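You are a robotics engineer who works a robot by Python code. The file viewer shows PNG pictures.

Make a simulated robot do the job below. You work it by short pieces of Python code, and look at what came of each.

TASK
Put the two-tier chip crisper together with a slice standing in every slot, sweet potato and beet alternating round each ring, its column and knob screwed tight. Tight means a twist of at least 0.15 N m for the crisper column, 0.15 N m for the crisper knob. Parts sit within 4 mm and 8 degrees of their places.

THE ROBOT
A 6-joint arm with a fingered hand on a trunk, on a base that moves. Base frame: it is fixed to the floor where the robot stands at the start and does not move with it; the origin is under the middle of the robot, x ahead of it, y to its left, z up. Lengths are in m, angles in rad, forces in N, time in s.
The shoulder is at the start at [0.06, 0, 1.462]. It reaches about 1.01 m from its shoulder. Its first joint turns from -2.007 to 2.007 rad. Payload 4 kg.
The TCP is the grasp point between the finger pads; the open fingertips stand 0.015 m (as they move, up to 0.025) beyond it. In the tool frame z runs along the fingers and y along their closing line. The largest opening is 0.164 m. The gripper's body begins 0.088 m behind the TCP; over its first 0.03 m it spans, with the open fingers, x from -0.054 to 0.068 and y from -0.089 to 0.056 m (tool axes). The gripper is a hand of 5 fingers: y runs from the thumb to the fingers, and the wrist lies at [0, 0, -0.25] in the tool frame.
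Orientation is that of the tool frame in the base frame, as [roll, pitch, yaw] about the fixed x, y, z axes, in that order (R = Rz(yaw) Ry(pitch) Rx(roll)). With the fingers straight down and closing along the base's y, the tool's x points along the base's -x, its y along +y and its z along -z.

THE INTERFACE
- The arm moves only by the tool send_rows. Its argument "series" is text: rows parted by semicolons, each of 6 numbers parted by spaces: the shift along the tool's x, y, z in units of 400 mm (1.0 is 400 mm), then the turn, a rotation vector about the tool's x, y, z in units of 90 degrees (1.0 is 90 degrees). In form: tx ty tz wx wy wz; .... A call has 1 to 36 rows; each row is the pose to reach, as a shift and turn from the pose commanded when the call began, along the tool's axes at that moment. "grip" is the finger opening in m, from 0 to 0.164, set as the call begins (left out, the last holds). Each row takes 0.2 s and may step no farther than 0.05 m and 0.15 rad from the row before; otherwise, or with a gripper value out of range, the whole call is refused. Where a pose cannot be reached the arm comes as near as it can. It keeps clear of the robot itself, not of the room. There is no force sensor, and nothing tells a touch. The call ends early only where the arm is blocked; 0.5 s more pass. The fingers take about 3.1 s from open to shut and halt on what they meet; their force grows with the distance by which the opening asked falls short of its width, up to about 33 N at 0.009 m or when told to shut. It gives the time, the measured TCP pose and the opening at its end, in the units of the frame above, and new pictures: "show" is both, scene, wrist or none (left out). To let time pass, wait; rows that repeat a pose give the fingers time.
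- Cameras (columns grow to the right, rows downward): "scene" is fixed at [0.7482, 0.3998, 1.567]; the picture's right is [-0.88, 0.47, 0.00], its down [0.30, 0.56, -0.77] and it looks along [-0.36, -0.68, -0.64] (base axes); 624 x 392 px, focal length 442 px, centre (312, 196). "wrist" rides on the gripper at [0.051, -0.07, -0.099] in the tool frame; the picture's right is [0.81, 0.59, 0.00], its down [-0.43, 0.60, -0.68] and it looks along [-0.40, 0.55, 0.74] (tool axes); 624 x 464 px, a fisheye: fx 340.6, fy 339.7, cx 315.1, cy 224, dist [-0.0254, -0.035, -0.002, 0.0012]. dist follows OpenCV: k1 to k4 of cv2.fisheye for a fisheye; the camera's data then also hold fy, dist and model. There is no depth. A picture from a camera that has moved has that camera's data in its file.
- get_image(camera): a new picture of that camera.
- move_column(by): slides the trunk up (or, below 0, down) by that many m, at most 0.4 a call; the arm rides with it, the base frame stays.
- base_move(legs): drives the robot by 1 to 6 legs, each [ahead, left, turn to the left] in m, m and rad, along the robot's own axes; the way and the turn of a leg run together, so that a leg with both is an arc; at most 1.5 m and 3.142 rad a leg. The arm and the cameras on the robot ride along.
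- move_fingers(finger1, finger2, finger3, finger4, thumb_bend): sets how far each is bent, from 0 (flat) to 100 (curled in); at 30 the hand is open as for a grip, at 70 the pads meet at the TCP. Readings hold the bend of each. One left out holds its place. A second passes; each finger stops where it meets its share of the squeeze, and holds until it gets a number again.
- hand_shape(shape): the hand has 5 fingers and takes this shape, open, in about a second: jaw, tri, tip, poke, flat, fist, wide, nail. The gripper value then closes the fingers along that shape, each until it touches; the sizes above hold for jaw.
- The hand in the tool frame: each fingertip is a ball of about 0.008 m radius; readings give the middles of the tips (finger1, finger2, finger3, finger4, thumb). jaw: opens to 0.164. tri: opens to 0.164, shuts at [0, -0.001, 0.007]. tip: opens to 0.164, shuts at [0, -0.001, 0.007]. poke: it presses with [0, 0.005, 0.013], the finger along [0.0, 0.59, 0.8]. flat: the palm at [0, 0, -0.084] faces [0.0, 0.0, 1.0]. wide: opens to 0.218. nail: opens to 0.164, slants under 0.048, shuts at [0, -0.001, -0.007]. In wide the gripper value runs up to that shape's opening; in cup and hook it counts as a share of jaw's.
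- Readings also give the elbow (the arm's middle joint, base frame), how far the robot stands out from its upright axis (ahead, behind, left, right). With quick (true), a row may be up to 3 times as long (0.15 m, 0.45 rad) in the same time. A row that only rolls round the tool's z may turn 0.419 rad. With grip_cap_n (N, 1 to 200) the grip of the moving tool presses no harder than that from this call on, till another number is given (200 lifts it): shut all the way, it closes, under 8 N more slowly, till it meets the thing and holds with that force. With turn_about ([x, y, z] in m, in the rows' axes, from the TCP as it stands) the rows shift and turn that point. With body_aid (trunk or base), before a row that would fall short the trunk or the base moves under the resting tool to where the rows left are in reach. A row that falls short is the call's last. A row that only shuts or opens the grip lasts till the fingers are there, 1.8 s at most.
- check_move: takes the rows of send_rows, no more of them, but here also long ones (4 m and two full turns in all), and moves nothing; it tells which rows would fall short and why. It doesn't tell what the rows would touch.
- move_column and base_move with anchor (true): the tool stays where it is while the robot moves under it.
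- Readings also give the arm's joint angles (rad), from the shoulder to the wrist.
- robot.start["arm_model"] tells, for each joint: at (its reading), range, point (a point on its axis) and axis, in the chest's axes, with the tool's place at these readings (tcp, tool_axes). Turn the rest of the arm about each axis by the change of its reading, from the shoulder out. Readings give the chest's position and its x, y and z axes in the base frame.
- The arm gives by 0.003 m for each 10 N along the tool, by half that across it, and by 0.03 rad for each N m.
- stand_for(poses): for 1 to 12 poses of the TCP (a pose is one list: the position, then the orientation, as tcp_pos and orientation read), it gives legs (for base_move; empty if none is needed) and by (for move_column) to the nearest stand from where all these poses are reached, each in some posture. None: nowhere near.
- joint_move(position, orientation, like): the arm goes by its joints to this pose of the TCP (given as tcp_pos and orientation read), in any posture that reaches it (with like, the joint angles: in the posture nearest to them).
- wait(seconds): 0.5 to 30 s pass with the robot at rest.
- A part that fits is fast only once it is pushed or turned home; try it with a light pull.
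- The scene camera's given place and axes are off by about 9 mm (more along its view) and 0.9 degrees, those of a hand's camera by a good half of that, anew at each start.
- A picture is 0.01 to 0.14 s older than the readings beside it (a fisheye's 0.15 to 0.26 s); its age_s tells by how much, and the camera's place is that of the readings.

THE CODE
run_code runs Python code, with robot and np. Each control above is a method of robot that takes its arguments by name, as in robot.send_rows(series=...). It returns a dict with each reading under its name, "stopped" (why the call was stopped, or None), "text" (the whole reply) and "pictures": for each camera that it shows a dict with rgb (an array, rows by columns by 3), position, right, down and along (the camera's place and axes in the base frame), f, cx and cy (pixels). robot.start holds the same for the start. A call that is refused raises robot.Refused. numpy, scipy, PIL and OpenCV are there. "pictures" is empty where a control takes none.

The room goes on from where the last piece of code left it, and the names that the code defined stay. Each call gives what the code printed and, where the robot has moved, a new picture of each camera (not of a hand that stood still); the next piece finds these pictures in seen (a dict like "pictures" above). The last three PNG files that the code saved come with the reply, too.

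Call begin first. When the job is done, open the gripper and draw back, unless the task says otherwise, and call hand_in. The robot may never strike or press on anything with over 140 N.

Request:
begin()

```text
The code runs in /workdir/runs/start0.
time_s: 0.0
tcp_pos: [0.0714, -0.3299, 1.0475]
orientation: [-3.14, 0.007, 3.14]
finger_gap: 0.1637
shape: jaw
bend: [30.0, 30.0, 30.0, 30.0, 30.0]
fingertips: [[0.085, -0.0286, 0.007], [0.0526, 0.0726, 0.0075], [-0.053, 0.0729, 0.0071], [-0.0847, -0.0275, 0.0068], [-0.0005, -0.09, 0.0068]]
joint angles: [1.541, 0.735, 0.0, 2.347, 0.162, 0.058, 3.011]
elbow: [0.0675, -0.2675, 1.6973]
trunk travel left (down, up): [-0.99, 0.0]
robot x, y, heading: [-0.0004, 0.0001, -0.001]
stands out: [0.308, 0.308, 0.308, 0.428]
chest position: [-0.0003, -0.0013, 1.4618]
chest axes: [[1.0, 0.0, 0.0003], [0.0, 1.0, 0.0009], [-0.0003, -0.0009, 1.0]]
at 0 s; pictures: scene, wrist
```

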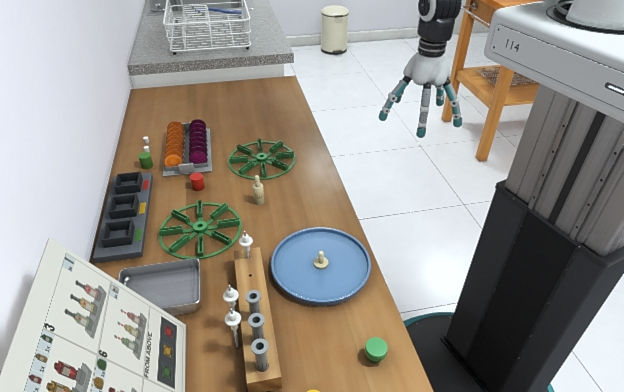

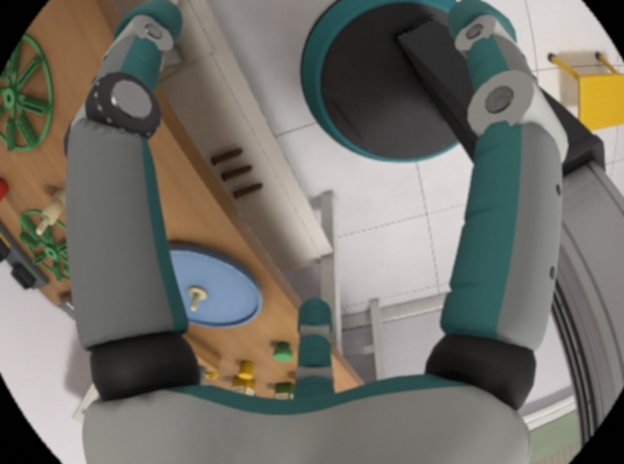

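```python
import json, time
from PIL import Image
import cv2
s=robot.start
print(s.keys())
for k,v in s.items():
    if k not in('pictures','text'): print(k,v)
for c,p in s['pictures'].items():
    print(c,{k:v for k,v in p.items() if k!='rgb'})
im=Image.fromarray(s['pictures']['scene']['rgb'])
im.crop((80,100,400,392)).resize((1280,1168),Image.LANCZOS).save('a.png')
```

```text
dict_keys(['stopped', 'text', 'time_s', 'tcp_pos', 'orientation', 'finger_gap', 'shape', 'bend', 'fingertips', 'joint angles', 'elbow', 'trunk travel left (down, up)', 'robot x, y, heading', 'stands out', 'chest position', 'chest axes', 'pictures', 'arm_model'])
stopped None
time_s 0.0
tcp_pos [0.0714, -0.3299, 1.0475]
orientation [-3.14, 0.007, 3.14]
finger_gap 0.1637
shape jaw
bend [30.0, 30.0, 30.0, 30.0, 30.0]
fingertips [[0.085, -0.0286, 0.007], [0.0526, 0.0726, 0.0075], [-0.053, 0.0729, 0.0071], [-0.0847, -0.0275, 0.0068], [-0.0005, -0.09, 0.0068]]
joint angles [1.541, 0.735, 0.0, 2.347, 0.162, 0.058, 3.011]
elbow [0.0675, -0.2675, 1.6973]
trunk travel left (down, up) [-0.99, 0.0]
robot x, y, heading [-0.0004, 0.0001, -0.001]
stands out [0.308, 0.308, 0.308, 0.428]
chest position [-0.0003, -0.0013, 1.4618]
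chest axes [[1.0, 0.0, 0.0003], [0.0, 1.0, 0.0009], [-0.0003, -0.0009, 1.0]]
arm_model {'at': [1.5406, 0.73513, 0.0, 2.34764, 0.16162, 0.05742, 3.00999], 'range': [[-1.95477, 1.95477], [-0.31416, 2.70526], [0.0, 0.0], [0.03491, 2.56563], [-2.86234, 2.86234], [-1.41372, 1.41372], [-3.00197, 3.00197]], 'point': [[0.0604, 0.0012, -0.0997], [0.0604, 0.0012, 0.0003], [0.0626, -0.0696, 0.0789], [0.0685, -0.2639, 0.2361], [0.0699, -0.3105, 0.1093], [0.0703, -0.3269, -0.1651], [0.0709, -0.3271, -0.2351]], 'axis': [[-0.0003, -0.0009, -1.0], [0.9995, 0.0302, -0.0003], [0.0, 0.0, 0.0], [0.9995, 0.0302, -0.0003], [0.0015, -0.0597, -0.9982], [0.9914, -0.1307, 0.0093], [0.009, -0.0028, -1.0]], 'slides': [False, False, False, False, False, False, False], 'tcp': [0.0725, -0.3276, -0.4151], 'tool_axes': [[-1.0, -0.0005, -0.009], [-0.0005, 1.0, -0.0028], [0.009, -0.0028, -1.0]]}
scene {'position': array([0.7482, 0.3998, 1.567 ]), 'right': array([-0.8835,  0.4683,  0.    ]), 'down': array([ 0.2988,  0.5638, -0.77  ]), 'along': array([-0.3606, -0.6803, -0.6381]), 'f': 442.3, 'cx': 312.0, 'cy': 196.0, 'age_s': 0.042}
wrist {'position': array([ 0.0207, -0.3982,  1.1428]), 'right': array([-0.8095,  0.5871, -0.0088]), 'down': array([0.4259, 0.5975, 0.6794]), 'along': array([ 0.4042,  0.5462, -0.7337]), 'f': 340.6, 'cx': 315.1, 'cy': 224.0, 'fy': 339.7, 'dist': array([-0.0254, -0.035 , -0.002 ,  0.0012]), 'model': 'fisheye', 'age_s': 0.22}
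at 0 s; pictures: a.png
```

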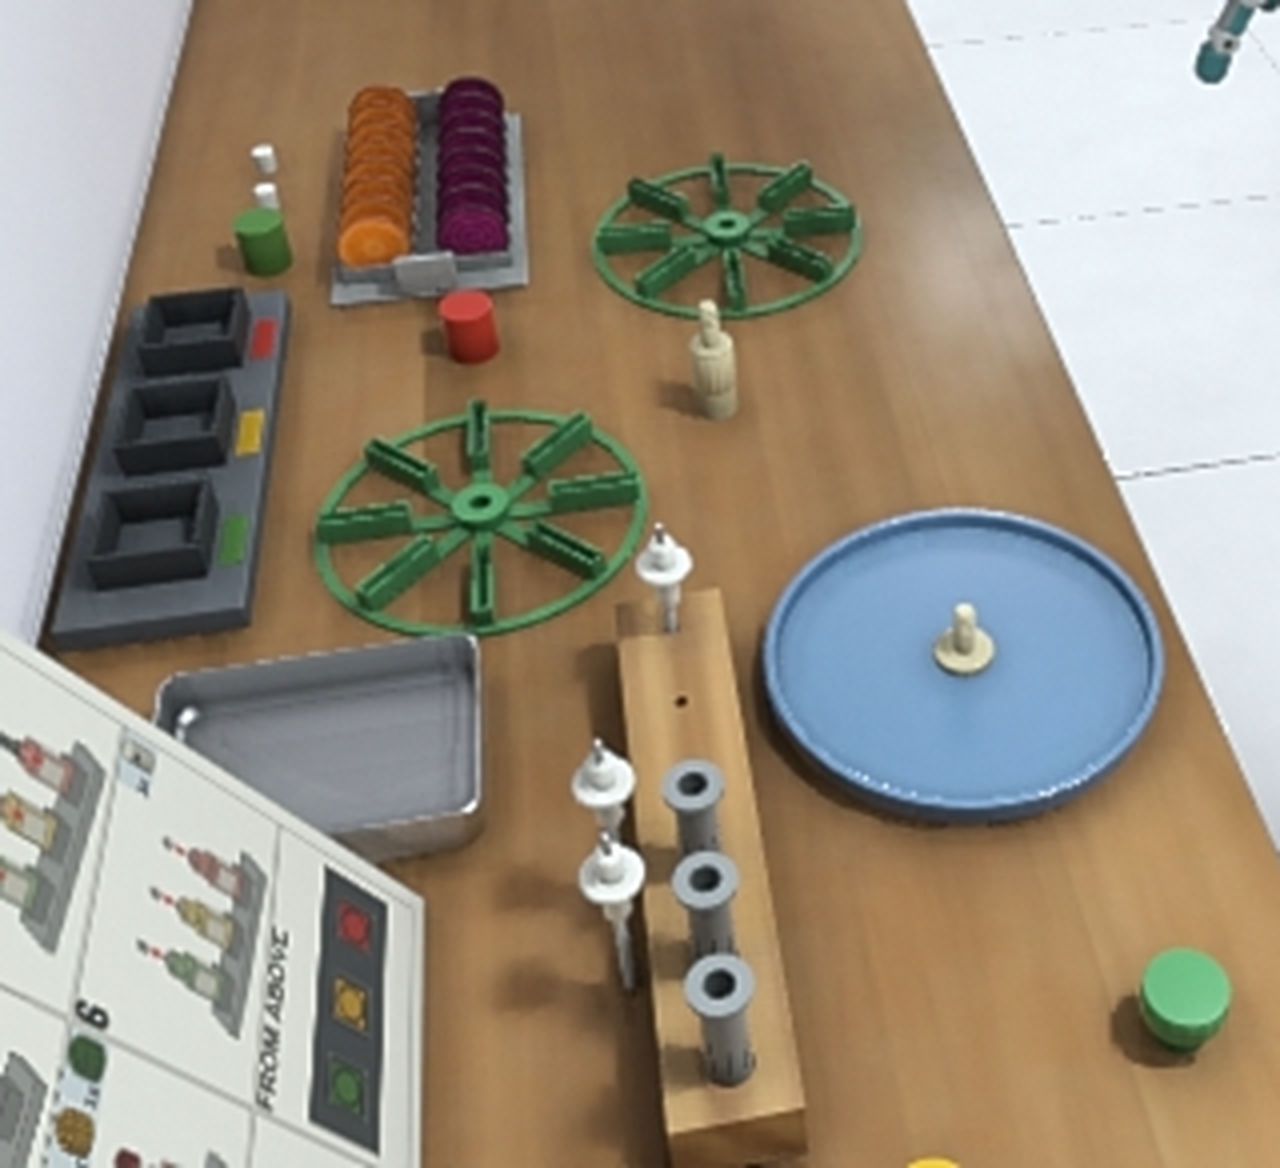

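```python
lib = r'''
import numpy as np, cv2, time, json
from PIL import Image, ImageDraw
from scipy.spatial.transform import Rotation as Rot
np.set_printoptions(precision=4,suppress=True,linewidth=160)
def Rm(o): return Rot.from_euler('xyz',o).as_matrix()
def camR(p):
    M=np.array([p['right'],p['down'],p['along']],float).T
    U,S,Vt=np.linalg.svd(M); return U@Vt
def ray(p,uv):
    uv=np.atleast_2d(np.array(uv,float))
    if p.get('model')=='fisheye':
        x=(uv[:,0]-p['cx'])/p['f']; y=(uv[:,1]-p['cy'])/p['fy']
        rd=np.hypot(x,y)+1e-12; th=rd.copy(); k=p['dist']
        for _ in range(20):
            f=th*(1+k[0]*th**2+k[1]*th**4+k[2]*th**6+k[3]*th**8)-rd
            d=1+3*k[0]*th**2+5*k[1]*th**4+7*k[2]*th**6+9*k[3]*th**8
            th=th-f/d
        v=np.stack([np.sin(th)*x/rd,np.sin(th)*y/rd,np.cos(th)],1)
    else:
        v=np.stack([(uv[:,0]-p['cx'])/p['f'],(uv[:,1]-p['cy'])/p['f'],np.ones(len(uv))],1)
        v/=np.linalg.norm(v,axis=1)[:,None]
    return v@camR(p).T
def proj(p,X):
    X=np.atleast_2d(np.array(X,float)); c=(X-np.array(p['position']))@camR(p)
    if p.get('model')=='fisheye':
        r=np.hypot(c[:,0],c[:,1])+1e-12; th=np.arctan2(r,c[:,2]); k=p['dist']
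        rd=th*(1+k[0]*th**2+k[1]*th**4+k[2]*th**6+k[3]*th**8)
        return np.stack([p['cx']+p['f']*rd*c[:,0]/r,p['cy']+p['fy']*rd*c[:,1]/r],1)
    return np.stack([p['cx']+p['f']*c[:,0]/c[:,2],p['cy']+p['f']*c[:,1]/c[:,2]],1)
def onz(p,uv,z):
    d=ray(p,uv); o=np.array(p['position']); t=(z-o[2])/d[:,2]
    return o+d*t[:,None]
def tri(obs):
    A=np.zeros((3,3)); b=np.zeros(3)
    for p,uv in obs:
        d=ray(p,uv)[0]; M=np.eye(3)-np.outer(d,d); A+=M; b+=M@np.array(p['position'])
    X=np.linalg.solve(A,b)
    return X,[ (proj(p,X)[0]-np.array(uv)).round(1).tolist() for p,uv in obs]
def crop(p,box,sc,name=None,grid=0):
    rgb=p['rgb'] if isinstance(p,dict) else p
    im=Image.fromarray(rgb).crop(box); im=im.resize((int(im.width*sc),int(im.height*sc)),Image.BICUBIC)
    if grid:
        d=ImageDraw.Draw(im)
        for u in range((box[0]//grid+1)*grid,box[2],grid):
            x=(u-box[0]+.5)*sc; d.line([x,0,x,8],fill=(255,255,0)); d.text((x+2,8),str(u),fill=(255,255,0))
        for v in range((box[1]//grid+1)*grid,box[3],grid):
            y=(v-box[1]+.5)*sc; d.line([0,y,8,y],fill=(255,255,0)); d.text((10,y-5),str(v),fill=(255,255,0))
    if name: im.save(name)
    return im
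'''
open('lib.py','w').write(lib); exec(lib)
S0=s['pictures']['scene']; W0=s['pictures']['wrist']
print(tri([(S0,(321,253)),(W0,(197,291))]))
print(tri([(S0,(262,156.5)),(W0,(10,100))]))
print(tri([(S0,(376,345)),(W0,(283,349))]))
print(tri([(S0,(257,176)),(W0,(41,231))]))
crop(W0,(0,0,624,464),2,'a.png',50)
```

```text
(array([ 0.4163, -0.1756,  0.8523]), [[1.8, 0.9], [-2.8, 0.2]])
(array([ 0.3834, -0.5947,  0.8445]), [[-0.0, -0.0], [0.0, -0.0]])
(array([0.4354, 0.0599, 0.8442]), [[0.4, 0.1], [-0.3, -0.0]])
(array([ 0.4599, -0.4285,  0.9091]), [[0.8, 1.1], [-1.9, 0.5]])
at 0 s; pictures: a.png
```

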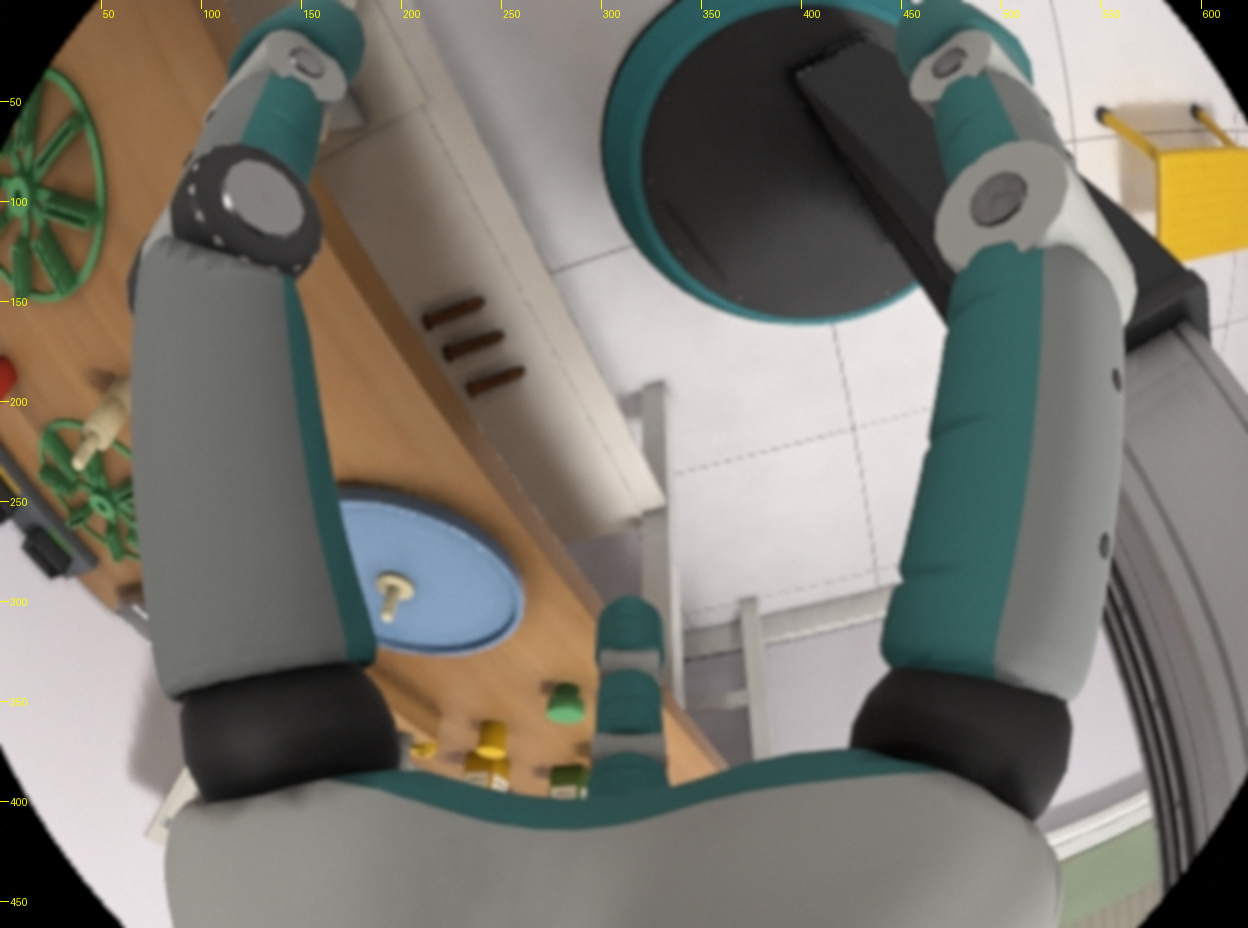

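```python
pts={'base':((321,265),.83),'baseL':((271,264),.84),'baseR':((371,264),.84),'ringA':((200,226),.83),'ringAL':((159,232),.82),'ringAR':((242,226),.82),'ringB':((262,157),.83),'col':((259,202),.82),'knob':((376,358),.82),
'tray1':((163,175),.82),'tray2':((212,171),.82),'tray3':((210,128),.82),'o1':((173,161),.845),'o8':((175,128),.845),'p1':((198,158),.845),'p8':((198,126),.845),'red':((198,188),.82),'green':((146,166),.82),
'wood1':((235,251),.85),'wood2':((260,247),.85),'wood3':((281,377),.85),'edge1':((307,100),.82),'edge2':((400,315),.82),'wall1':((128,100),.82),'wall2':((92,255),.82),'pan':((200,260),.85)}
for k,(uv,z) in pts.items(): print(k,onz(S0,uv,z)[0])
```

```text
base [ 0.4255 -0.1667  0.83  ]
baseL [ 0.5245 -0.2124  0.84  ]
baseR [ 0.3325 -0.1107  0.84  ]
ringA [ 0.6237 -0.4123  0.83  ]
ringAL [ 0.7155 -0.4492  0.82  ]
ringAR [ 0.5312 -0.3752  0.82  ]
ringB [ 0.3772 -0.6122  0.83  ]
col [ 0.4595 -0.4396  0.82  ]
knob [0.4405 0.0701 0.82  ]
tray1 [ 0.6524 -0.6742  0.82  ]
tray2 [ 0.5249 -0.628   0.82  ]
tray3 [ 0.4567 -0.8579  0.82  ]
o1 [ 0.6149 -0.6912  0.845 ]
o8 [ 0.5636 -0.8672  0.845 ]
p1 [ 0.5481 -0.6725  0.845 ]
p8 [ 0.4962 -0.8453  0.845 ]
red [ 0.5827 -0.5711  0.82  ]
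green [ 0.6854 -0.7405  0.82  ]
wood1 [ 0.5825 -0.2761  0.85  ]
wood2 [ 0.5289 -0.2615  0.85  ]
wood3 [0.6155 0.0369 0.85  ]
edge1 [ 0.0892 -0.8817  0.82  ]
edge2 [0.3452 0.015  0.82  ]
wall1 [ 0.6564 -1.1823  0.82  ]
wall2 [ 0.8679 -0.4453  0.82  ]
pan [ 0.6586 -0.2864  0.85  ]
at 0 s; pictures: none, as the robot has not moved
```

```python
lib2 = r'''
class St: pass
def Rphi(phi):
    c,s_=np.cos(phi),np.sin(phi)
    return np.array([[-s_,c,0],[c,s_,0],[0,0,-1.]])
def rv(v): return Rot.from_rotvec(v).as_matrix()
def lg(R): return Rot.from_matrix(R).as_rotvec()
def upd(r):
    G.r=r; G.p=np.array(r['tcp_pos']); G.R=Rm(r['orientation']); G.q=np.array(r['joint angles'])
    G.log.append({k:v for k,v in r.items() if k not in('pictures','text')})
    if r.get('stopped'): print('STOPPED:',r['stopped'])
    return r
def sync():
    G.cp=G.p.copy(); G.cR=G.R.copy()
def rowstr(poses,p0,R0):
    out=[]
    for p,R in poses:
        t=R0.T@(p-p0)/0.4; w=lg(R0.T@R)/(np.pi/2)
        out.append(' '.join('%.6f'%x for x in list(t)+list(w)))
    return ';'.join(out)
def send(poses,**kw):
    r=None
    while poses:
        n=0
        for p,R in poses[:36]:
            if np.linalg.norm(lg(G.cR.T@R))>2.7 and n>0: break
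            n+=1
        ch,poses=poses[:n],poses[n:]
        k=dict(kw)
        if poses: k.pop('show',None)
        r=upd(robot.send_rows(series=rowstr(ch,G.cp,G.cR),**k))
        kw.pop('grip',None)
        G.cp,G.cR=ch[-1][0].copy(),ch[-1][1].copy()
        if r.get('stopped'):
            print(r['text'][:600]); sync(); raise RuntimeError('stopped')
    return r
def path(p0,R0,p1,R1,v=0.04,w=0.13,spin=None,nmin=1):
    # spin: total turn about world z (continuous); the rest is slerped
    p1=np.array(p1,float)
    if spin is None: spin=0.
    Rs=rv([0,0,spin])@R0; d=lg(Rs.T@R1)
    n=int(max(nmin,np.ceil(np.linalg.norm(p1-p0)/v),np.ceil((abs(spin)+np.linalg.norm(d))/w)))
    return [(p0+(p1-p0)*i/n, rv([0,0,spin*i/n])@R0@rv(d*i/n)) for i in range(1,n+1)]
def phi_of(R): return np.arctan2(R[1,1]-R[0,0],R[0,1]+R[1,0])
def wrap(a): return (a+np.pi)%(2*np.pi)-np.pi
def azim(p):
    x,y,h=G.r['robot x, y, heading']; sh=np.array([x+.06*np.cos(h),y+.06*np.sin(h)])
    return np.arctan2(p[1]-sh[1],p[0]-sh[0])
def go(p,R=None,v=0.04,w=0.13,hold=0,nmin=1,**kw):
    p=np.array(p,float)
    if R is None: R=G.cR
    elif np.isscalar(R): R=Rphi(R)
    # choose the way round that keeps the last joint in range
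    a0=azim(G.cp); f0=phi_of(G.cR); q0=G.q[6]+G.q[4]*0.0
    f0c=a0-(q0+wrap(a0-f0-q0))
    a1=a0+wrap(azim(p)-a0); f1c=a1-wrap(a1-phi_of(R))
    spin=f1c-f0c
    if abs(wrap(spin))<0.3 and abs(spin)>6: spin=wrap(spin)
    ps=path(G.cp,G.cR,p,R,v,w,spin,nmin)
    return send(ps+[ps[-1]]*hold,**kw)
def err():
    return (G.p-G.cp)*1000, np.degrees(lg(G.R@G.cR.T))
def st():
    e=err(); print('t',G.r['time_s'],'p',G.p,'phi %.1f'%np.degrees(phi_of(G.R)),'e_mm',e[0].round(1),'e_deg',e[1].round(2),'gap',G.r['finger_gap'],'q',G.q.round(2))
def shot(cam='wrist',tag=None):
    r=robot.get_image(camera=cam); p=dict(r['pictures'][cam])
    if 'tcp_pos' in r: upd(r)
    p['tp']=G.p.copy(); p['tR']=G.R.copy(); p['cp']=G.cp.copy(); p['cR']=G.cR.copy(); p['cam']=cam; p['tips']=np.array(G.r['fingertips']); p['q']=G.q.copy()
    if tag: G.pics[tag]=p
    return p
D=np.radians
'''
open('lib2.py','w').write(lib2); exec(lib2)
G=St(); G.log=[]; G.pics={}
upd(s); sync()
print(G.R.T@(W0['position']-G.p), G.R.T@camR(W0))
go([0.30,-0.30,1.12],D(0)); st()
print(G.r['text'])
r=robot.get_image(camera='wrist'); print(r.keys()); print(r['text'])
```

```text
[ 0.0499 -0.0685 -0.0955] [[ 0.8105 -0.4297 -0.3981]
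 [ 0.5858  0.5971  0.548 ]
 [ 0.0022 -0.6774  0.7356]]
t 8.9 p [ 0.2999 -0.2984  1.1174] phi 0.6 e_mm [-0.1  1.6 -2.6] e_deg [-0.17  0.03  0.58] gap 0.1637 q [ 0.89  0.56  0.    2.27 -0.    0.31 -0.89]
time_s: 8.9
tcp_pos: [0.2999, -0.2984, 1.1174]
orientation: [-3.141, 0.003, 1.581]
finger_gap: 0.1637
shape: jaw
bend: [30.0, 30.0, 30.0, 30.0, 30.0]
fingertips: [[0.085, -0.0286, 0.007], [0.0526, 0.0726, 0.0075], [-0.053, 0.0729, 0.0071], [-0.0847, -0.0275, 0.0068], [-0.0005, -0.09, 0.0068]]
joint angles: [0.89, 0.557, 0.0, 2.267, -0.005, 0.312, -0.892]
elbow: [0.1984, -0.1719, 1.7419]
joints allow a turn about the tool's z of: [3.84, -2.094]
trunk travel left (down, up): [-0.99, 0.0]
robot x, y, heading: [-0.0004, 0.0001, -0.001]
stands out: [0.387, 0.308, 0.308, 0.396]
chest position: [0.0016, -0.0013, 1.4623]
chest axes: [[1.0, 0.0, -0.0008], [0.0, 1.0, 0.0005], [0.0008, -0.0005, 1.0]]
dict_keys(['stopped', 'text', 'taken', 'pictures'])
taken
at 9 s; pictures: scene, wrist
```

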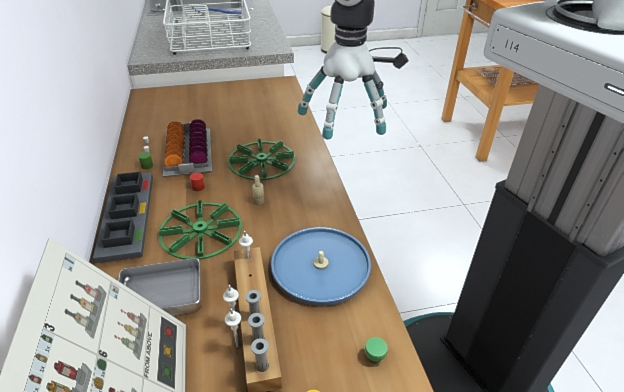

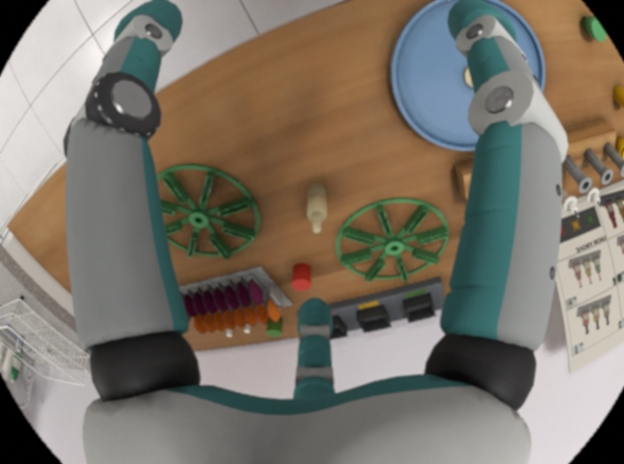

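```python
W1=shot('wrist','w1'); S1=shot('scene','s1')
print(G.R.T@(W1['position']-G.p), G.R.T@camR(W1))
print(tri([(S0,(257,176)),(W0,(41,231)),(W1,(317,229))]))
print(tri([(S0,(262,156.5)),(W0,(10,100)),(W1,(199,220))]))
print(tri([(S0,(200,225)),(W0,(50,251)),(W1,(395,248))]))
print(tri([(S0,(376,345)),(W0,(283,349)),(W1,(600,33))]))
print('edge',onz(W1,[(180,63),(250,37),(330,12),(40,196)],.82))
print('edge',onz(S0,[(297,78),(330,155),(400,315),(432,388)],.82))
print('floor cab',onz(W0,[(332,252),(276,135),(212,52),(333,192),(378,298),(300,75),(400,162)],0.0))
im=Image.fromarray(S1['rgb']).resize((1248,784)); d=ImageDraw.Draw(im)
for c in [(0,0),(-0.116,-0.404)]:
    a=np.linspace(0,6.28,40); P=np.stack([c[0]+.308*np.cos(a),c[1]+.308*np.sin(a),0*a],1)
    d.line([tuple(x) for x in proj(S1,P)*2],fill=(255,0,0))
im.save('a.png')
```

```text
[ 0.0506 -0.0666 -0.0993] [[ 0.8078 -0.4332 -0.3998]
 [ 0.5895  0.5938  0.5476]
 [ 0.0001 -0.678   0.735 ]]
(array([ 0.465 , -0.4228,  0.9105]), [[-0.3, 2.4], [-0.3, 5.3], [-6.9, -0.7]])
(array([ 0.3904, -0.5914,  0.8457]), [[-1.8, 0.9], [-0.7, 5.2], [-6.1, -3.6]])
(array([ 0.6276, -0.3892,  0.8436]), [[0.4, 3.3], [2.0, 5.9], [-9.1, 2.2]])
(array([0.437 , 0.0701, 0.8539]), [[3.4, 2.0], [2.1, 6.2], [-7.5, 1.5]])
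edge [[ 0.214  -0.4406  0.82  ]
 [ 0.248  -0.3525  0.82  ]
 [ 0.278  -0.2615  0.82  ]
 [ 0.1519 -0.8642  0.82  ]]
edge [[ 0.0397 -1.0619  0.82  ]
 [ 0.189  -0.5407  0.82  ]
 [ 0.3452  0.015   0.82  ]
 [ 0.3866  0.1628  0.82  ]]
floor cab [[ 0.6934  0.6551  0.    ]
 [ 0.5009 -0.0048  0.    ]
 [ 0.4646 -0.4067  0.    ]
 [ 0.4804  0.347   0.    ]
 [ 0.6986  1.1549  0.    ]
 [ 0.2823 -0.1429  0.    ]
 [ 0.1721  0.3749  0.    ]]
at 9 s; pictures: a.png
```

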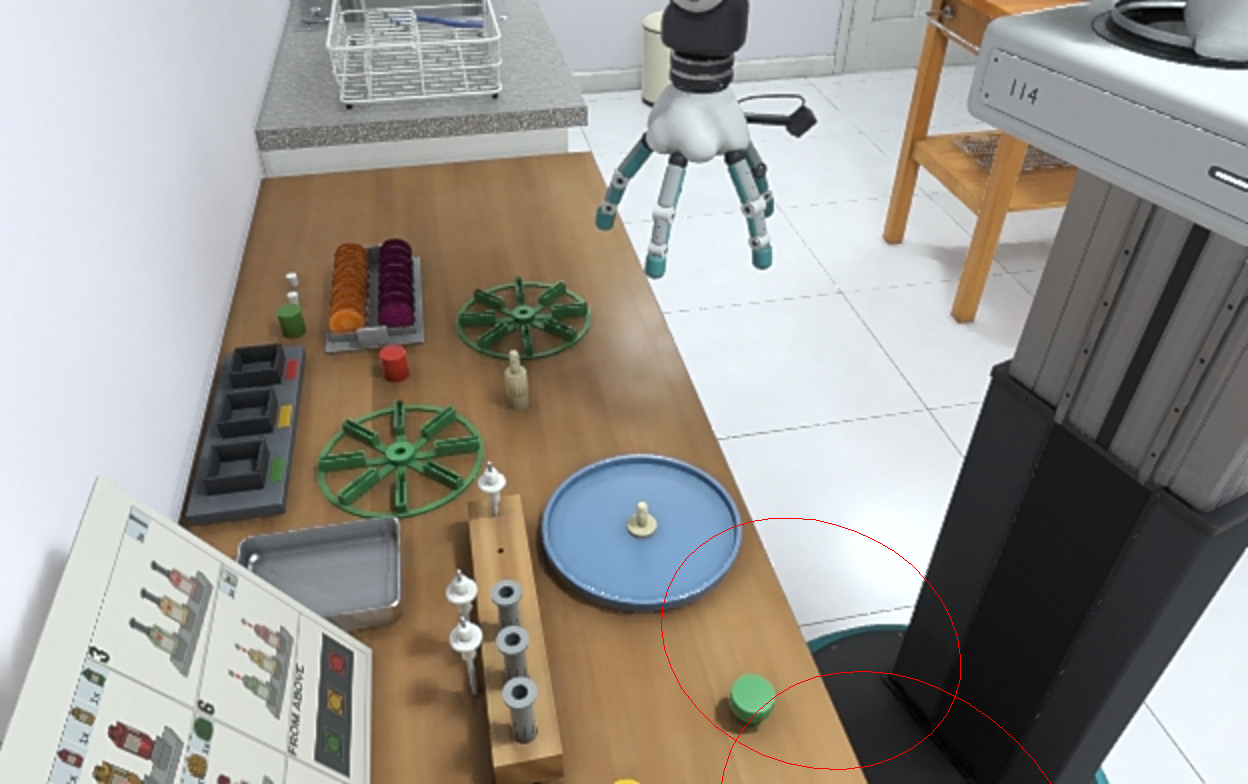

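```python
r=upd(robot.base_move(legs=[[0,0,-0.279],[0,-0.40,0]])); print(r['text']); sync()
```

```text
time_s: 12.6
tcp_pos: [0.1054, -0.7473, 1.1188]
orientation: [3.141, 0.006, 1.302]
finger_gap: 0.1637
shape: jaw
bend: [30.0, 30.0, 30.0, 30.0, 30.0]
fingertips: [[0.085, -0.0286, 0.007], [0.0526, 0.0726, 0.0075], [-0.053, 0.0729, 0.0071], [-0.0847, -0.0275, 0.0068], [-0.0005, -0.09, 0.0068]]
joint angles: [0.89, 0.555, 0.0, 2.269, -0.003, 0.312, -0.89]
elbow: [0.0376, -0.5938, 1.7416]
trunk travel left (down, up): [-0.99, 0.0]
robot x, y, heading: [-0.1048, -0.382, -0.27]
stands out: [0.387, 0.325, 0.308, 0.394]
chest position: [-0.1043, -0.3794, 1.4615]
chest axes: [[0.9632, -0.2688, -0.0007], [0.2688, 0.9632, -0.0004], [0.0008, 0.0002, 1.0]]
at 13 s; pictures: scene, wrist
```

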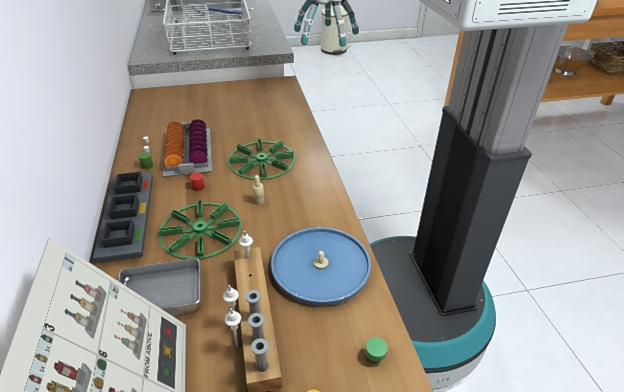

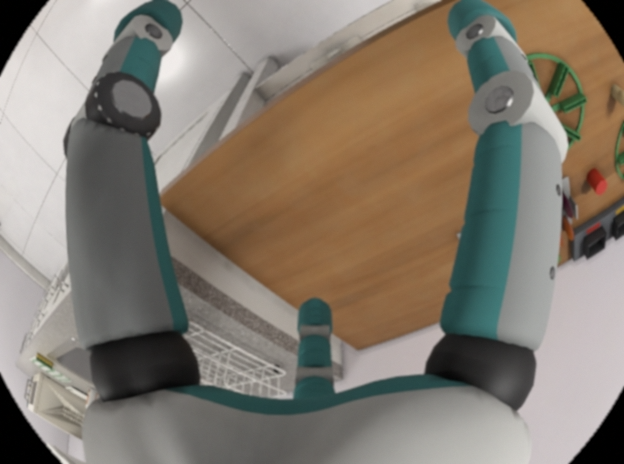

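```python
go([0.04,-0.72,1.05],D(85)); st()
W2=shot('wrist','w2')
print(G.R.T@(W2['position']-G.p), G.cR.T@(W2['position']-G.cp))
im=crop(W2,(0,0,624,464),2,None,50); d=ImageDraw.Draw(im)
U=np.array([np.cos(-.279),np.sin(-.279),0]); V=np.array([-U[1],U[0],0])
for u,c in[(0.33,'red'),(0.43,'yellow'),(0.53,'blue')]:
    P=np.array([u*U+v*V for v in np.linspace(-1.0,0.3,30)])
    d.line([tuple(x) for x in proj(W2,P)*2],fill=c)
im.save('a.png')
```

```text
t 15.8 p [ 0.0385 -0.719   1.05  ] phi 85.2 e_mm [-1.5  1.   0. ] e_deg [ 0.3  -0.2   0.15] gap 0.1637 q [ 1.04  0.72  0.    2.34  0.04  0.09 -2.83]
[ 0.0494 -0.0699 -0.0998] [ 0.0511 -0.0697 -0.0993]
at 16 s; pictures: scene, wrist, a.png
```

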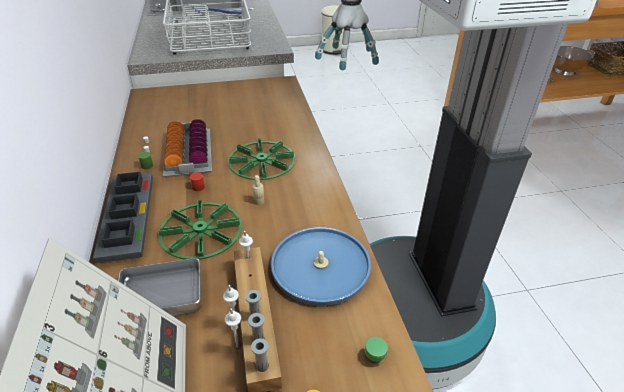

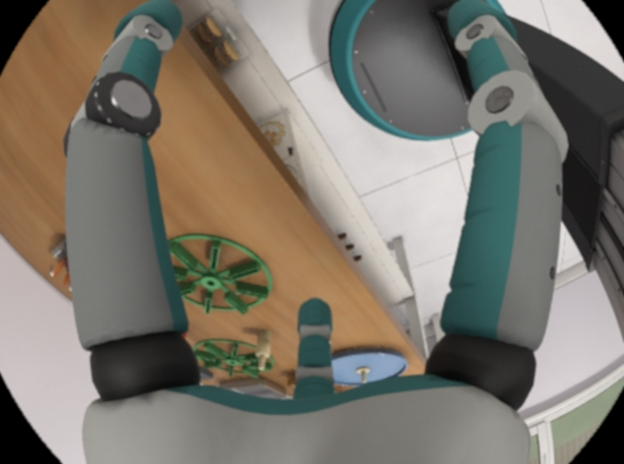

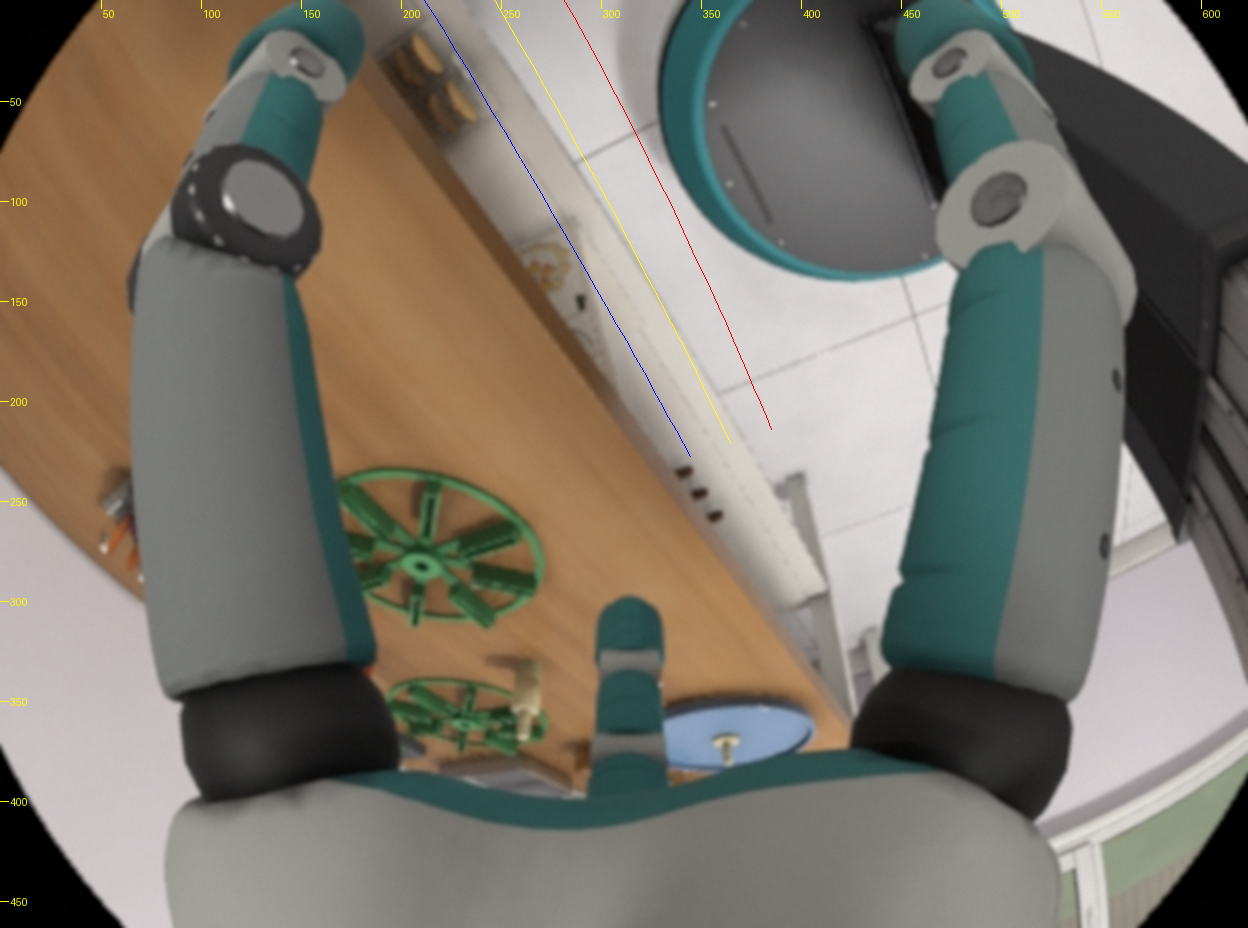

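```python
go([0.15,-0.72,1.25],D(0)); st()
r=upd(robot.base_move(legs=[[0.03,-0.10,0]])); sync()
r=upd(robot.move_column(by=-0.17)); print(r['text']); sync()
```

```text
t 19.5 p [ 0.1481 -0.7217  1.2494] phi 0.1 e_mm [-1.9 -1.7 -0.6] e_deg [ 0.17 -0.21  0.13] gap 0.1637 q [ 0.76  0.19  0.    2.3   0.    0.64 -1.04]
time_s: 23.9
tcp_pos: [0.1503, -0.8259, 1.0817]
orientation: [3.14, -0.002, 1.577]
finger_gap: 0.1637
shape: jaw
bend: [30.0, 30.0, 30.0, 30.0, 30.0]
fingertips: [[0.085, -0.0286, 0.007], [0.0526, 0.0726, 0.0075], [-0.053, 0.0729, 0.0071], [-0.0847, -0.0275, 0.0068], [-0.0005, -0.09, 0.0068]]
joint angles: [0.757, 0.194, 0.0, 2.302, 0.003, 0.646, -1.035]
elbow: [0.007, -0.5921, 1.6315]
trunk travel left (down, up): [-0.82, 0.17]
robot x, y, heading: [-0.1046, -0.4856, -0.272]
stands out: [0.433, 0.339, 0.308, 0.361]
chest position: [-0.1026, -0.4831, 1.292]
chest axes: [[0.9636, -0.2675, -0.0006], [0.2675, 0.9636, 0.0001], [0.0006, -0.0002, 1.0]]
at 24 s; pictures: scene, wrist
```

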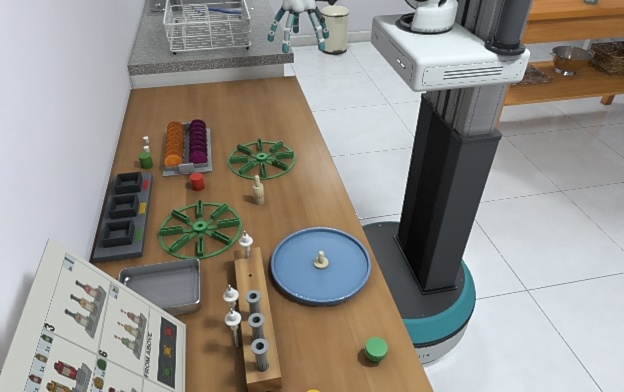

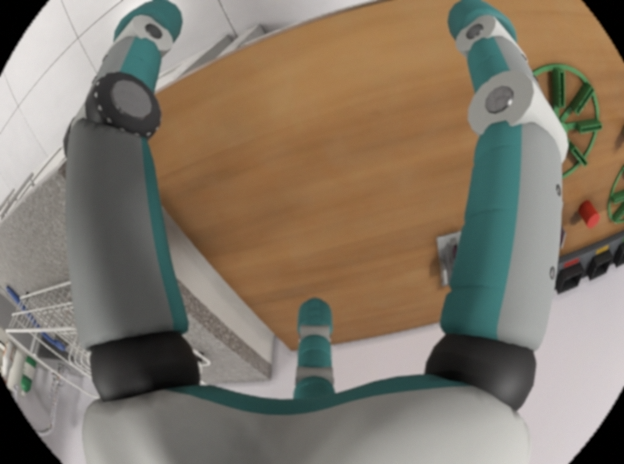

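```python
go([0.33,-0.72,1.03],D(0)); st()
ims=[]
for sh in ['tip','nail','tri','jaw']:
    r=upd(robot.hand_shape(shape=sh))
    for g in [0.164,0.06,0.04,0.02,0.008,0.0]:
        r=send([(G.cp,G.cR)]*2,grip=g)
        print(sh,g,r['time_s'],r['finger_gap'],r['bend'],r['fingertips'])
        if g in(0.02,):
            p=shot('wrist',sh+'20'); ims.append(p['rgb']); shot('scene',sh+'20s')
Image.fromarray(np.vstack([np.hstack(ims[:2]),np.hstack(ims[2:])])).save('a.png')
Image.fromarray(np.hstack([np.array(crop(G.pics[k+'20s'],(190,0,330,140),3)) for k in['tip','nail','tri','jaw']])).save('b.png')
```

```text
t 25.6 p [ 0.3327 -0.7196  1.0289] phi 0.4 e_mm [ 2.7  0.4 -1.1] e_deg [ 0.06 -0.02  0.36] gap 0.1637 q [ 0.26  0.43  0.    2.13  0.    0.58 -0.53]
tip 0.164 27.0 0.1636 [0.0, 30.0, 30.0, 0.0, 30.0] [[0.113, -0.0368, -0.0107], [0.0526, 0.0726, 0.0075], [-0.053, 0.0729, 0.0071], [-0.1129, -0.0372, -0.0107], [-0.0005, -0.09, 0.0068]]
tip 0.06 29.5 0.0584 [0.0, 55.0, 55.0, 0.0, 56.0] [[0.1135, -0.0358, -0.0114], [0.022, 0.0307, 0.0064], [-0.0221, 0.0317, 0.0061], [-0.1128, -0.0363, -0.0109], [0.0004, -0.0392, 0.0073]]
tip 0.04 30.7 0.0388 [0.0, 62.0, 62.0, 0.0, 61.0] [[0.1123, -0.0367, -0.0096], [0.0145, 0.0211, 0.0068], [-0.0152, 0.0214, 0.006], [-0.1122, -0.0362, -0.0096], [-0.0002, -0.0259, 0.006]]
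tip 0.02 32.2 0.0191 [7.0, 68.0, 68.0, 7.0, 66.0] [[0.1092, -0.0364, -0.008], [0.0096, 0.0103, 0.0051], [-0.0086, 0.0103, 0.0052], [-0.1094, -0.0361, -0.0078], [-0.0005, -0.0125, 0.0034]]
tip 0.008 33.2 0.0085 [0.0, 68.0, 68.0, 0.0, 68.0] [[0.1122, -0.0364, -0.0102], [0.0081, 0.0103, 0.0074], [-0.008, 0.0096, 0.0066], [-0.1119, -0.0356, -0.0095], [-0.0005, -0.0122, 0.0071]]
tip 0.0 34.3 0.0002 [12.0, 69.0, 69.0, 12.0, 70.0] [[0.1057, -0.0343, -0.005], [0.0064, 0.0051, 0.008], [-0.006, 0.0048, 0.0083], [-0.1069, -0.034, -0.0049], [0.001, -0.0032, 0.0055]]
nail 0.164 35.9 0.163 [0.0, 30.0, 30.0, 0.0, 30.0] [[0.1124, -0.0358, -0.0097], [0.0535, 0.0733, 0.0062], [-0.0525, 0.0731, 0.0059], [-0.111, -0.0367, -0.0105], [-0.0001, -0.0898, 0.0064]]
nail 0.06 38.5 0.058 [2.0, 61.0, 61.0, 1.0, 53.0] [[0.1116, -0.0361, -0.0093], [0.019, 0.025, -0.0019], [-0.0185, 0.0262, -0.0025], [-0.1121, -0.0361, -0.0091], [-0.0002, -0.0318, -0.0005]]
nail 0.04 40.4 0.0405 [0.0, 65.0, 65.0, 8.0, 54.0] [[0.1116, -0.0361, -0.0093], [0.0168, 0.0219, -0.0077], [-0.0152, 0.0234, -0.0088], [-0.1087, -0.0353, -0.0078], [0.0008, -0.0281, -0.0079]]
nail 0.02 41.9 0.0204 [0.0, 71.0, 72.0, 4.0, 59.0] [[0.1116, -0.0361, -0.0093], [0.0108, 0.0135, -0.008], [-0.0096, 0.0138, -0.0086], [-0.1098, -0.0357, -0.0093], [0.0004, -0.0179, -0.0078]]
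nail 0.008 43.2 0.0088 [8.0, 74.0, 74.0, 0.0, 62.0] [[0.1095, -0.0347, -0.0073], [0.0071, 0.0089, -0.0079], [-0.0072, 0.0091, -0.0077], [-0.1127, -0.037, -0.0113], [-0.0002, -0.0125, -0.0082]]
nail 0.0 44.3 0.0002 [13.0, 75.0, 75.0, 11.0, 90.0] [[0.1023, -0.0325, -0.0018], [0.0052, 0.0049, -0.0067], [-0.0059, 0.0041, -0.0079], [-0.1076, -0.0353, -0.0058], [-0.0001, -0.0061, -0.0076]]
tri 0.164 46.0 0.1635 [0.0, 30.0, 30.0, 0.0, 30.0] [[0.1118, -0.0361, -0.0108], [0.0531, 0.0731, 0.0064], [-0.0529, 0.0727, 0.0064], [-0.1132, -0.0354, -0.0108], [-0.0004, -0.0901, 0.0062]]
tri 0.06 48.7 0.0593 [0.0, 56.0, 55.0, 0.0, 55.0] [[0.1118, -0.0356, -0.0102], [0.0223, 0.0303, 0.0062], [-0.0212, 0.0303, 0.0067], [-0.1123, -0.0369, -0.0115], [0.0003, -0.0378, 0.0071]]
tri 0.04 50.2 0.0382 [0.0, 61.0, 61.0, 0.0, 60.0] [[0.1118, -0.0356, -0.0102], [0.0159, 0.0216, 0.0074], [-0.0168, 0.0215, 0.007], [-0.1115, -0.0361, -0.0086], [-0.0001, -0.0275, 0.0067]]
tri 0.02 51.7 0.0215 [0.0, 66.0, 66.0, 5.0, 65.0] [[0.1115, -0.0364, -0.0086], [0.0107, 0.0139, 0.0063], [-0.0101, 0.0137, 0.0062], [-0.1097, -0.0345, -0.0078], [-0.0004, -0.0182, 0.0067]]
tri 0.008 53.0 0.0095 [8.0, 71.0, 71.0, 10.0, 68.0] [[0.1102, -0.0357, -0.0073], [0.0061, 0.0059, 0.0038], [-0.0059, 0.0055, 0.0048], [-0.1072, -0.0347, -0.0053], [-0.0002, -0.0062, 0.0023]]
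tri 0.0 54.3 0.0 [14.0, 69.0, 69.0, 16.0, 71.0] [[0.1051, -0.0327, -0.0022], [0.0065, 0.0045, 0.008], [-0.0058, 0.0048, 0.0075], [-0.1008, -0.033, -0.001], [0.0, -0.0009, 0.0024]]
jaw 0.164 55.9 0.164 [30.0, 30.0, 30.0, 30.0, 30.0] [[0.0866, -0.0283, 0.0071], [0.0523, 0.0719, 0.0067], [-0.052, 0.0712, 0.0066], [-0.0867, -0.0292, 0.0056], [0.0006, -0.09, 0.0063]]
jaw 0.06 58.5 0.0591 [56.0, 56.0, 56.0, 56.0, 56.0] [[0.0364, -0.0109, 0.0066], [0.0217, 0.0298, 0.007], [-0.0222, 0.03, 0.0072], [-0.0362, -0.011, 0.0059], [-0.0002, -0.0384, 0.0071]]
jaw 0.04 60.0 0.0409 [61.0, 61.0, 61.0, 61.0, 60.0] [[0.026, -0.008, 0.006], [0.0156, 0.0219, 0.0064], [-0.0158, 0.0222, 0.0056], [-0.0259, -0.0096, 0.0051], [0.0004, -0.0272, 0.0065]]
jaw 0.02 61.5 0.0205 [71.0, 71.0, 71.0, 71.0, 65.0] [[0.0099, -0.0042, 0.002], [0.0056, 0.0089, 0.0022], [-0.0067, 0.0079, 0.003], [-0.0091, -0.0045, 0.0021], [-0.001, -0.0134, 0.0029]]
jaw 0.008 62.8 0.0101 [70.0, 70.0, 70.0, 70.0, 68.0] [[0.0089, -0.003, 0.0038], [0.0063, 0.0073, 0.0047], [-0.0042, 0.0075, 0.0052], [-0.0093, -0.0033, 0.0049], [-0.0003, -0.01, 0.0057]]
jaw 0.0 63.9 0.0 [69.0, 68.0, 67.0, 70.0, 70.0] [[0.007, -0.0018, 0.0083], [0.0054, 0.0061, 0.0096], [-0.0035, 0.0073, 0.0101], [-0.0074, -0.0018, 0.0084], [0.0003, -0.0063, 0.0077]]
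at 64 s; pictures: scene, wrist, a.png, b.png
```

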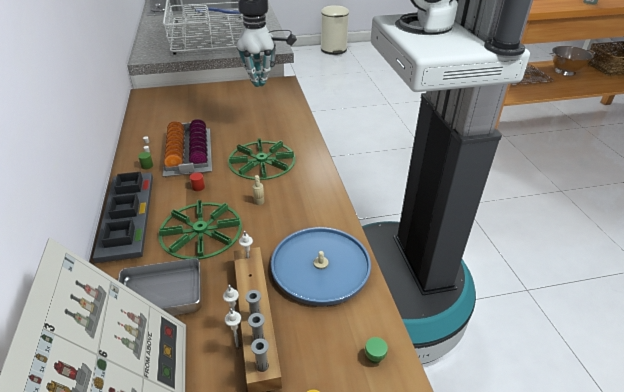

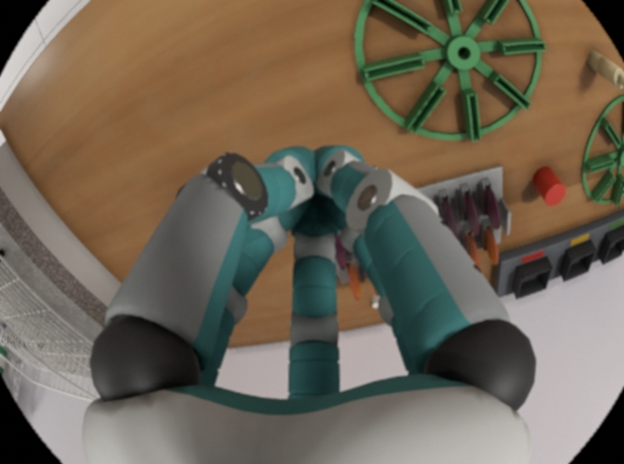

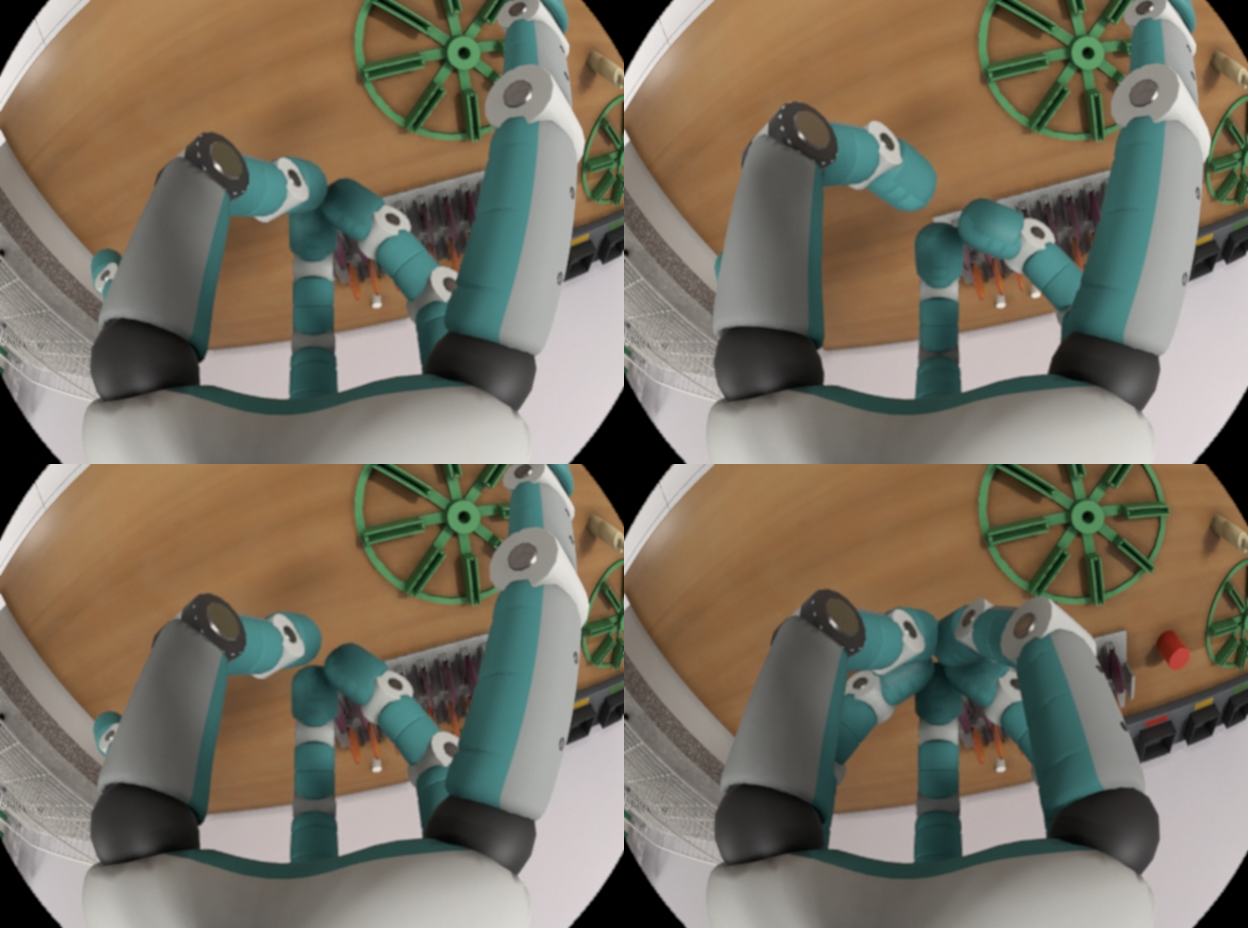

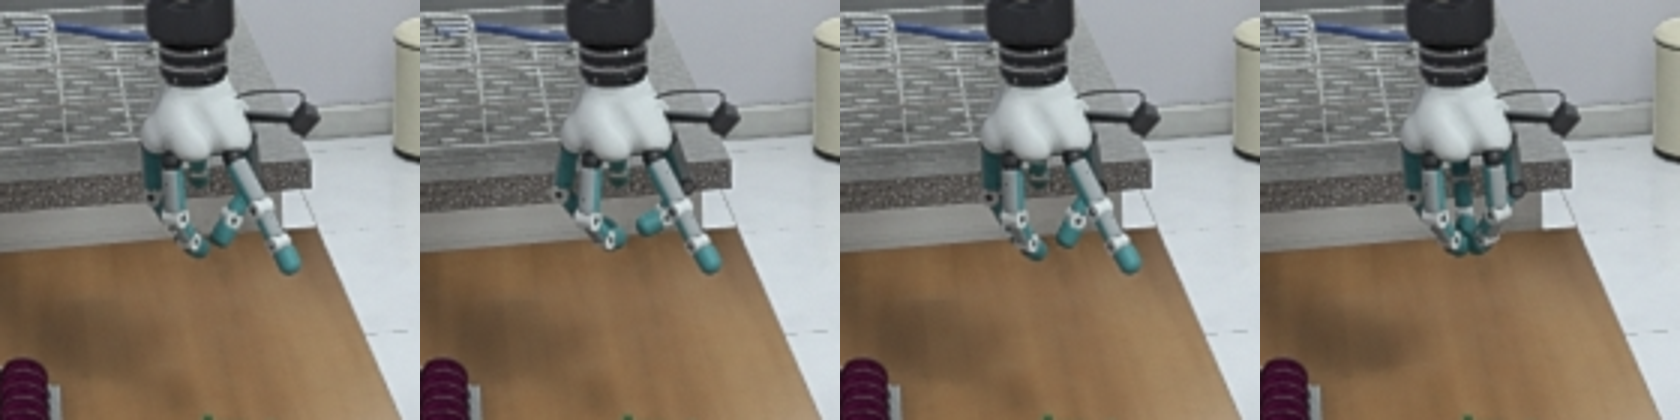

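```python
upd(robot.hand_shape(shape='wide'))
CAMT=np.array([0.0511,-0.0697,-0.0993]); CAMR=Rm([0,0,0])
c1=G.pics['w1']; CAMR=np.array([[0.809,-0.4313,-0.3990],[0.5878,0.5936,0.5492],[0,-0.6788,0.7343]]); U_,S_,V_=np.linalg.svd(CAMR); CAMR=U_@V_
def lookR(phi,tilt):
    # tilt>0 turns the camera toward straight down
    return Rphi(phi)@rv(CAMR[:,0]*tilt)
print((lookR(0,D(42))@CAMR)[:,2])
def look(X,phi,tilt,dist,tag,off=(0,0),**kw):
    R=lookR(phi,tilt); C=R@CAMR
    d=C@np.array([off[0],off[1],1.]); d/=np.linalg.norm(d)
    p=np.array(X)-d*dist-R@CAMT
    tips=p+ (R@np.array([[0.121,-.04,0.015],[-.121,-.04,0.015],[0,-.125,0.015],[.07,.1,0.015],[-.07,.1,0.015]]).T).T
    assert tips[:,2].min()>kw.pop('zmin',0.90),tips[:,2].min()
    go(p,R,**kw); w=shot('wrist',tag)
    print(tag,'e',err()[0].round(1),err()[1].round(2),'cam',((w['position']-(G.cp+G.cR@CAMT))*1000).round(1),np.degrees(lg(camR(w)@(G.cR@CAMR).T)).round(2),G.q.round(2))
    return w
```

```text
[ 0.0108 -0.0078 -0.9999]
at 65 s; pictures: scene, wrist
```

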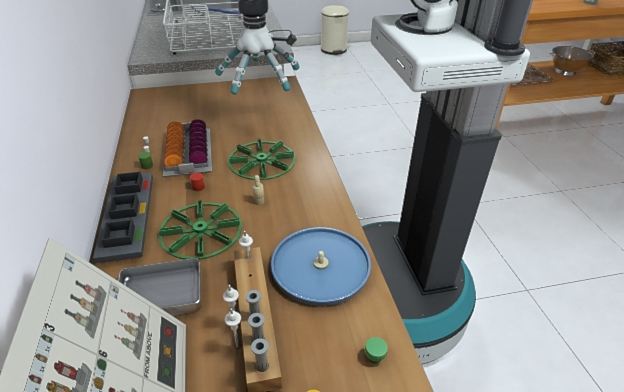

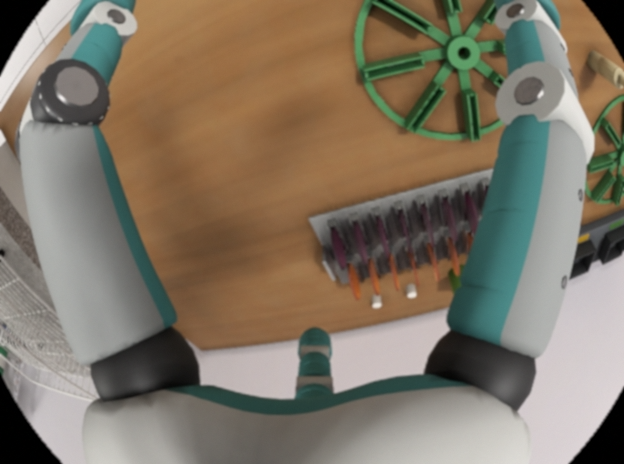

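```python
T=[0.555,-0.77,0.85]
a=look(T,D(20),0,0.21,'t1',off=(0,-0.2))
b=look(T,D(110),D(15),0.21,'t2',off=(0,-0.2))
c=look(T,D(-70),D(15),0.21,'t3',off=(0,-0.2))
d=look(T,D(-70),D(32),0.21,'t4',off=(0,-0.2))
Image.fromarray(np.vstack([np.hstack([a['rgb'],b['rgb']]),np.hstack([c['rgb'],d['rgb']])])).save('a.png')
```

```text
t1 e [ 1.4 -2.4 -0.8] [-0.08  0.07 -0.34] cam [ 1.  -2.2 -2.3] [-0.13  0.16 -0.33] [ 0.16  1.03  0.    1.32 -0.    0.78 -0.77]
Traceback (most recent call last):
  File "code11", line 4, in <module>
    b=look(T,D(110),D(15),0.21,'t2',off=(0,-0.2))
  File "code10", line 14, in look
    assert tips[:,2].min()>kw.pop('zmin',0.90),tips[:,2].min()
           ^^^^^^^^^^^^^^^^^^^^^^^^^^^^^^^^^^^
AssertionError: 0.8870399156645756
at 67 s; pictures: scene, wrist
```

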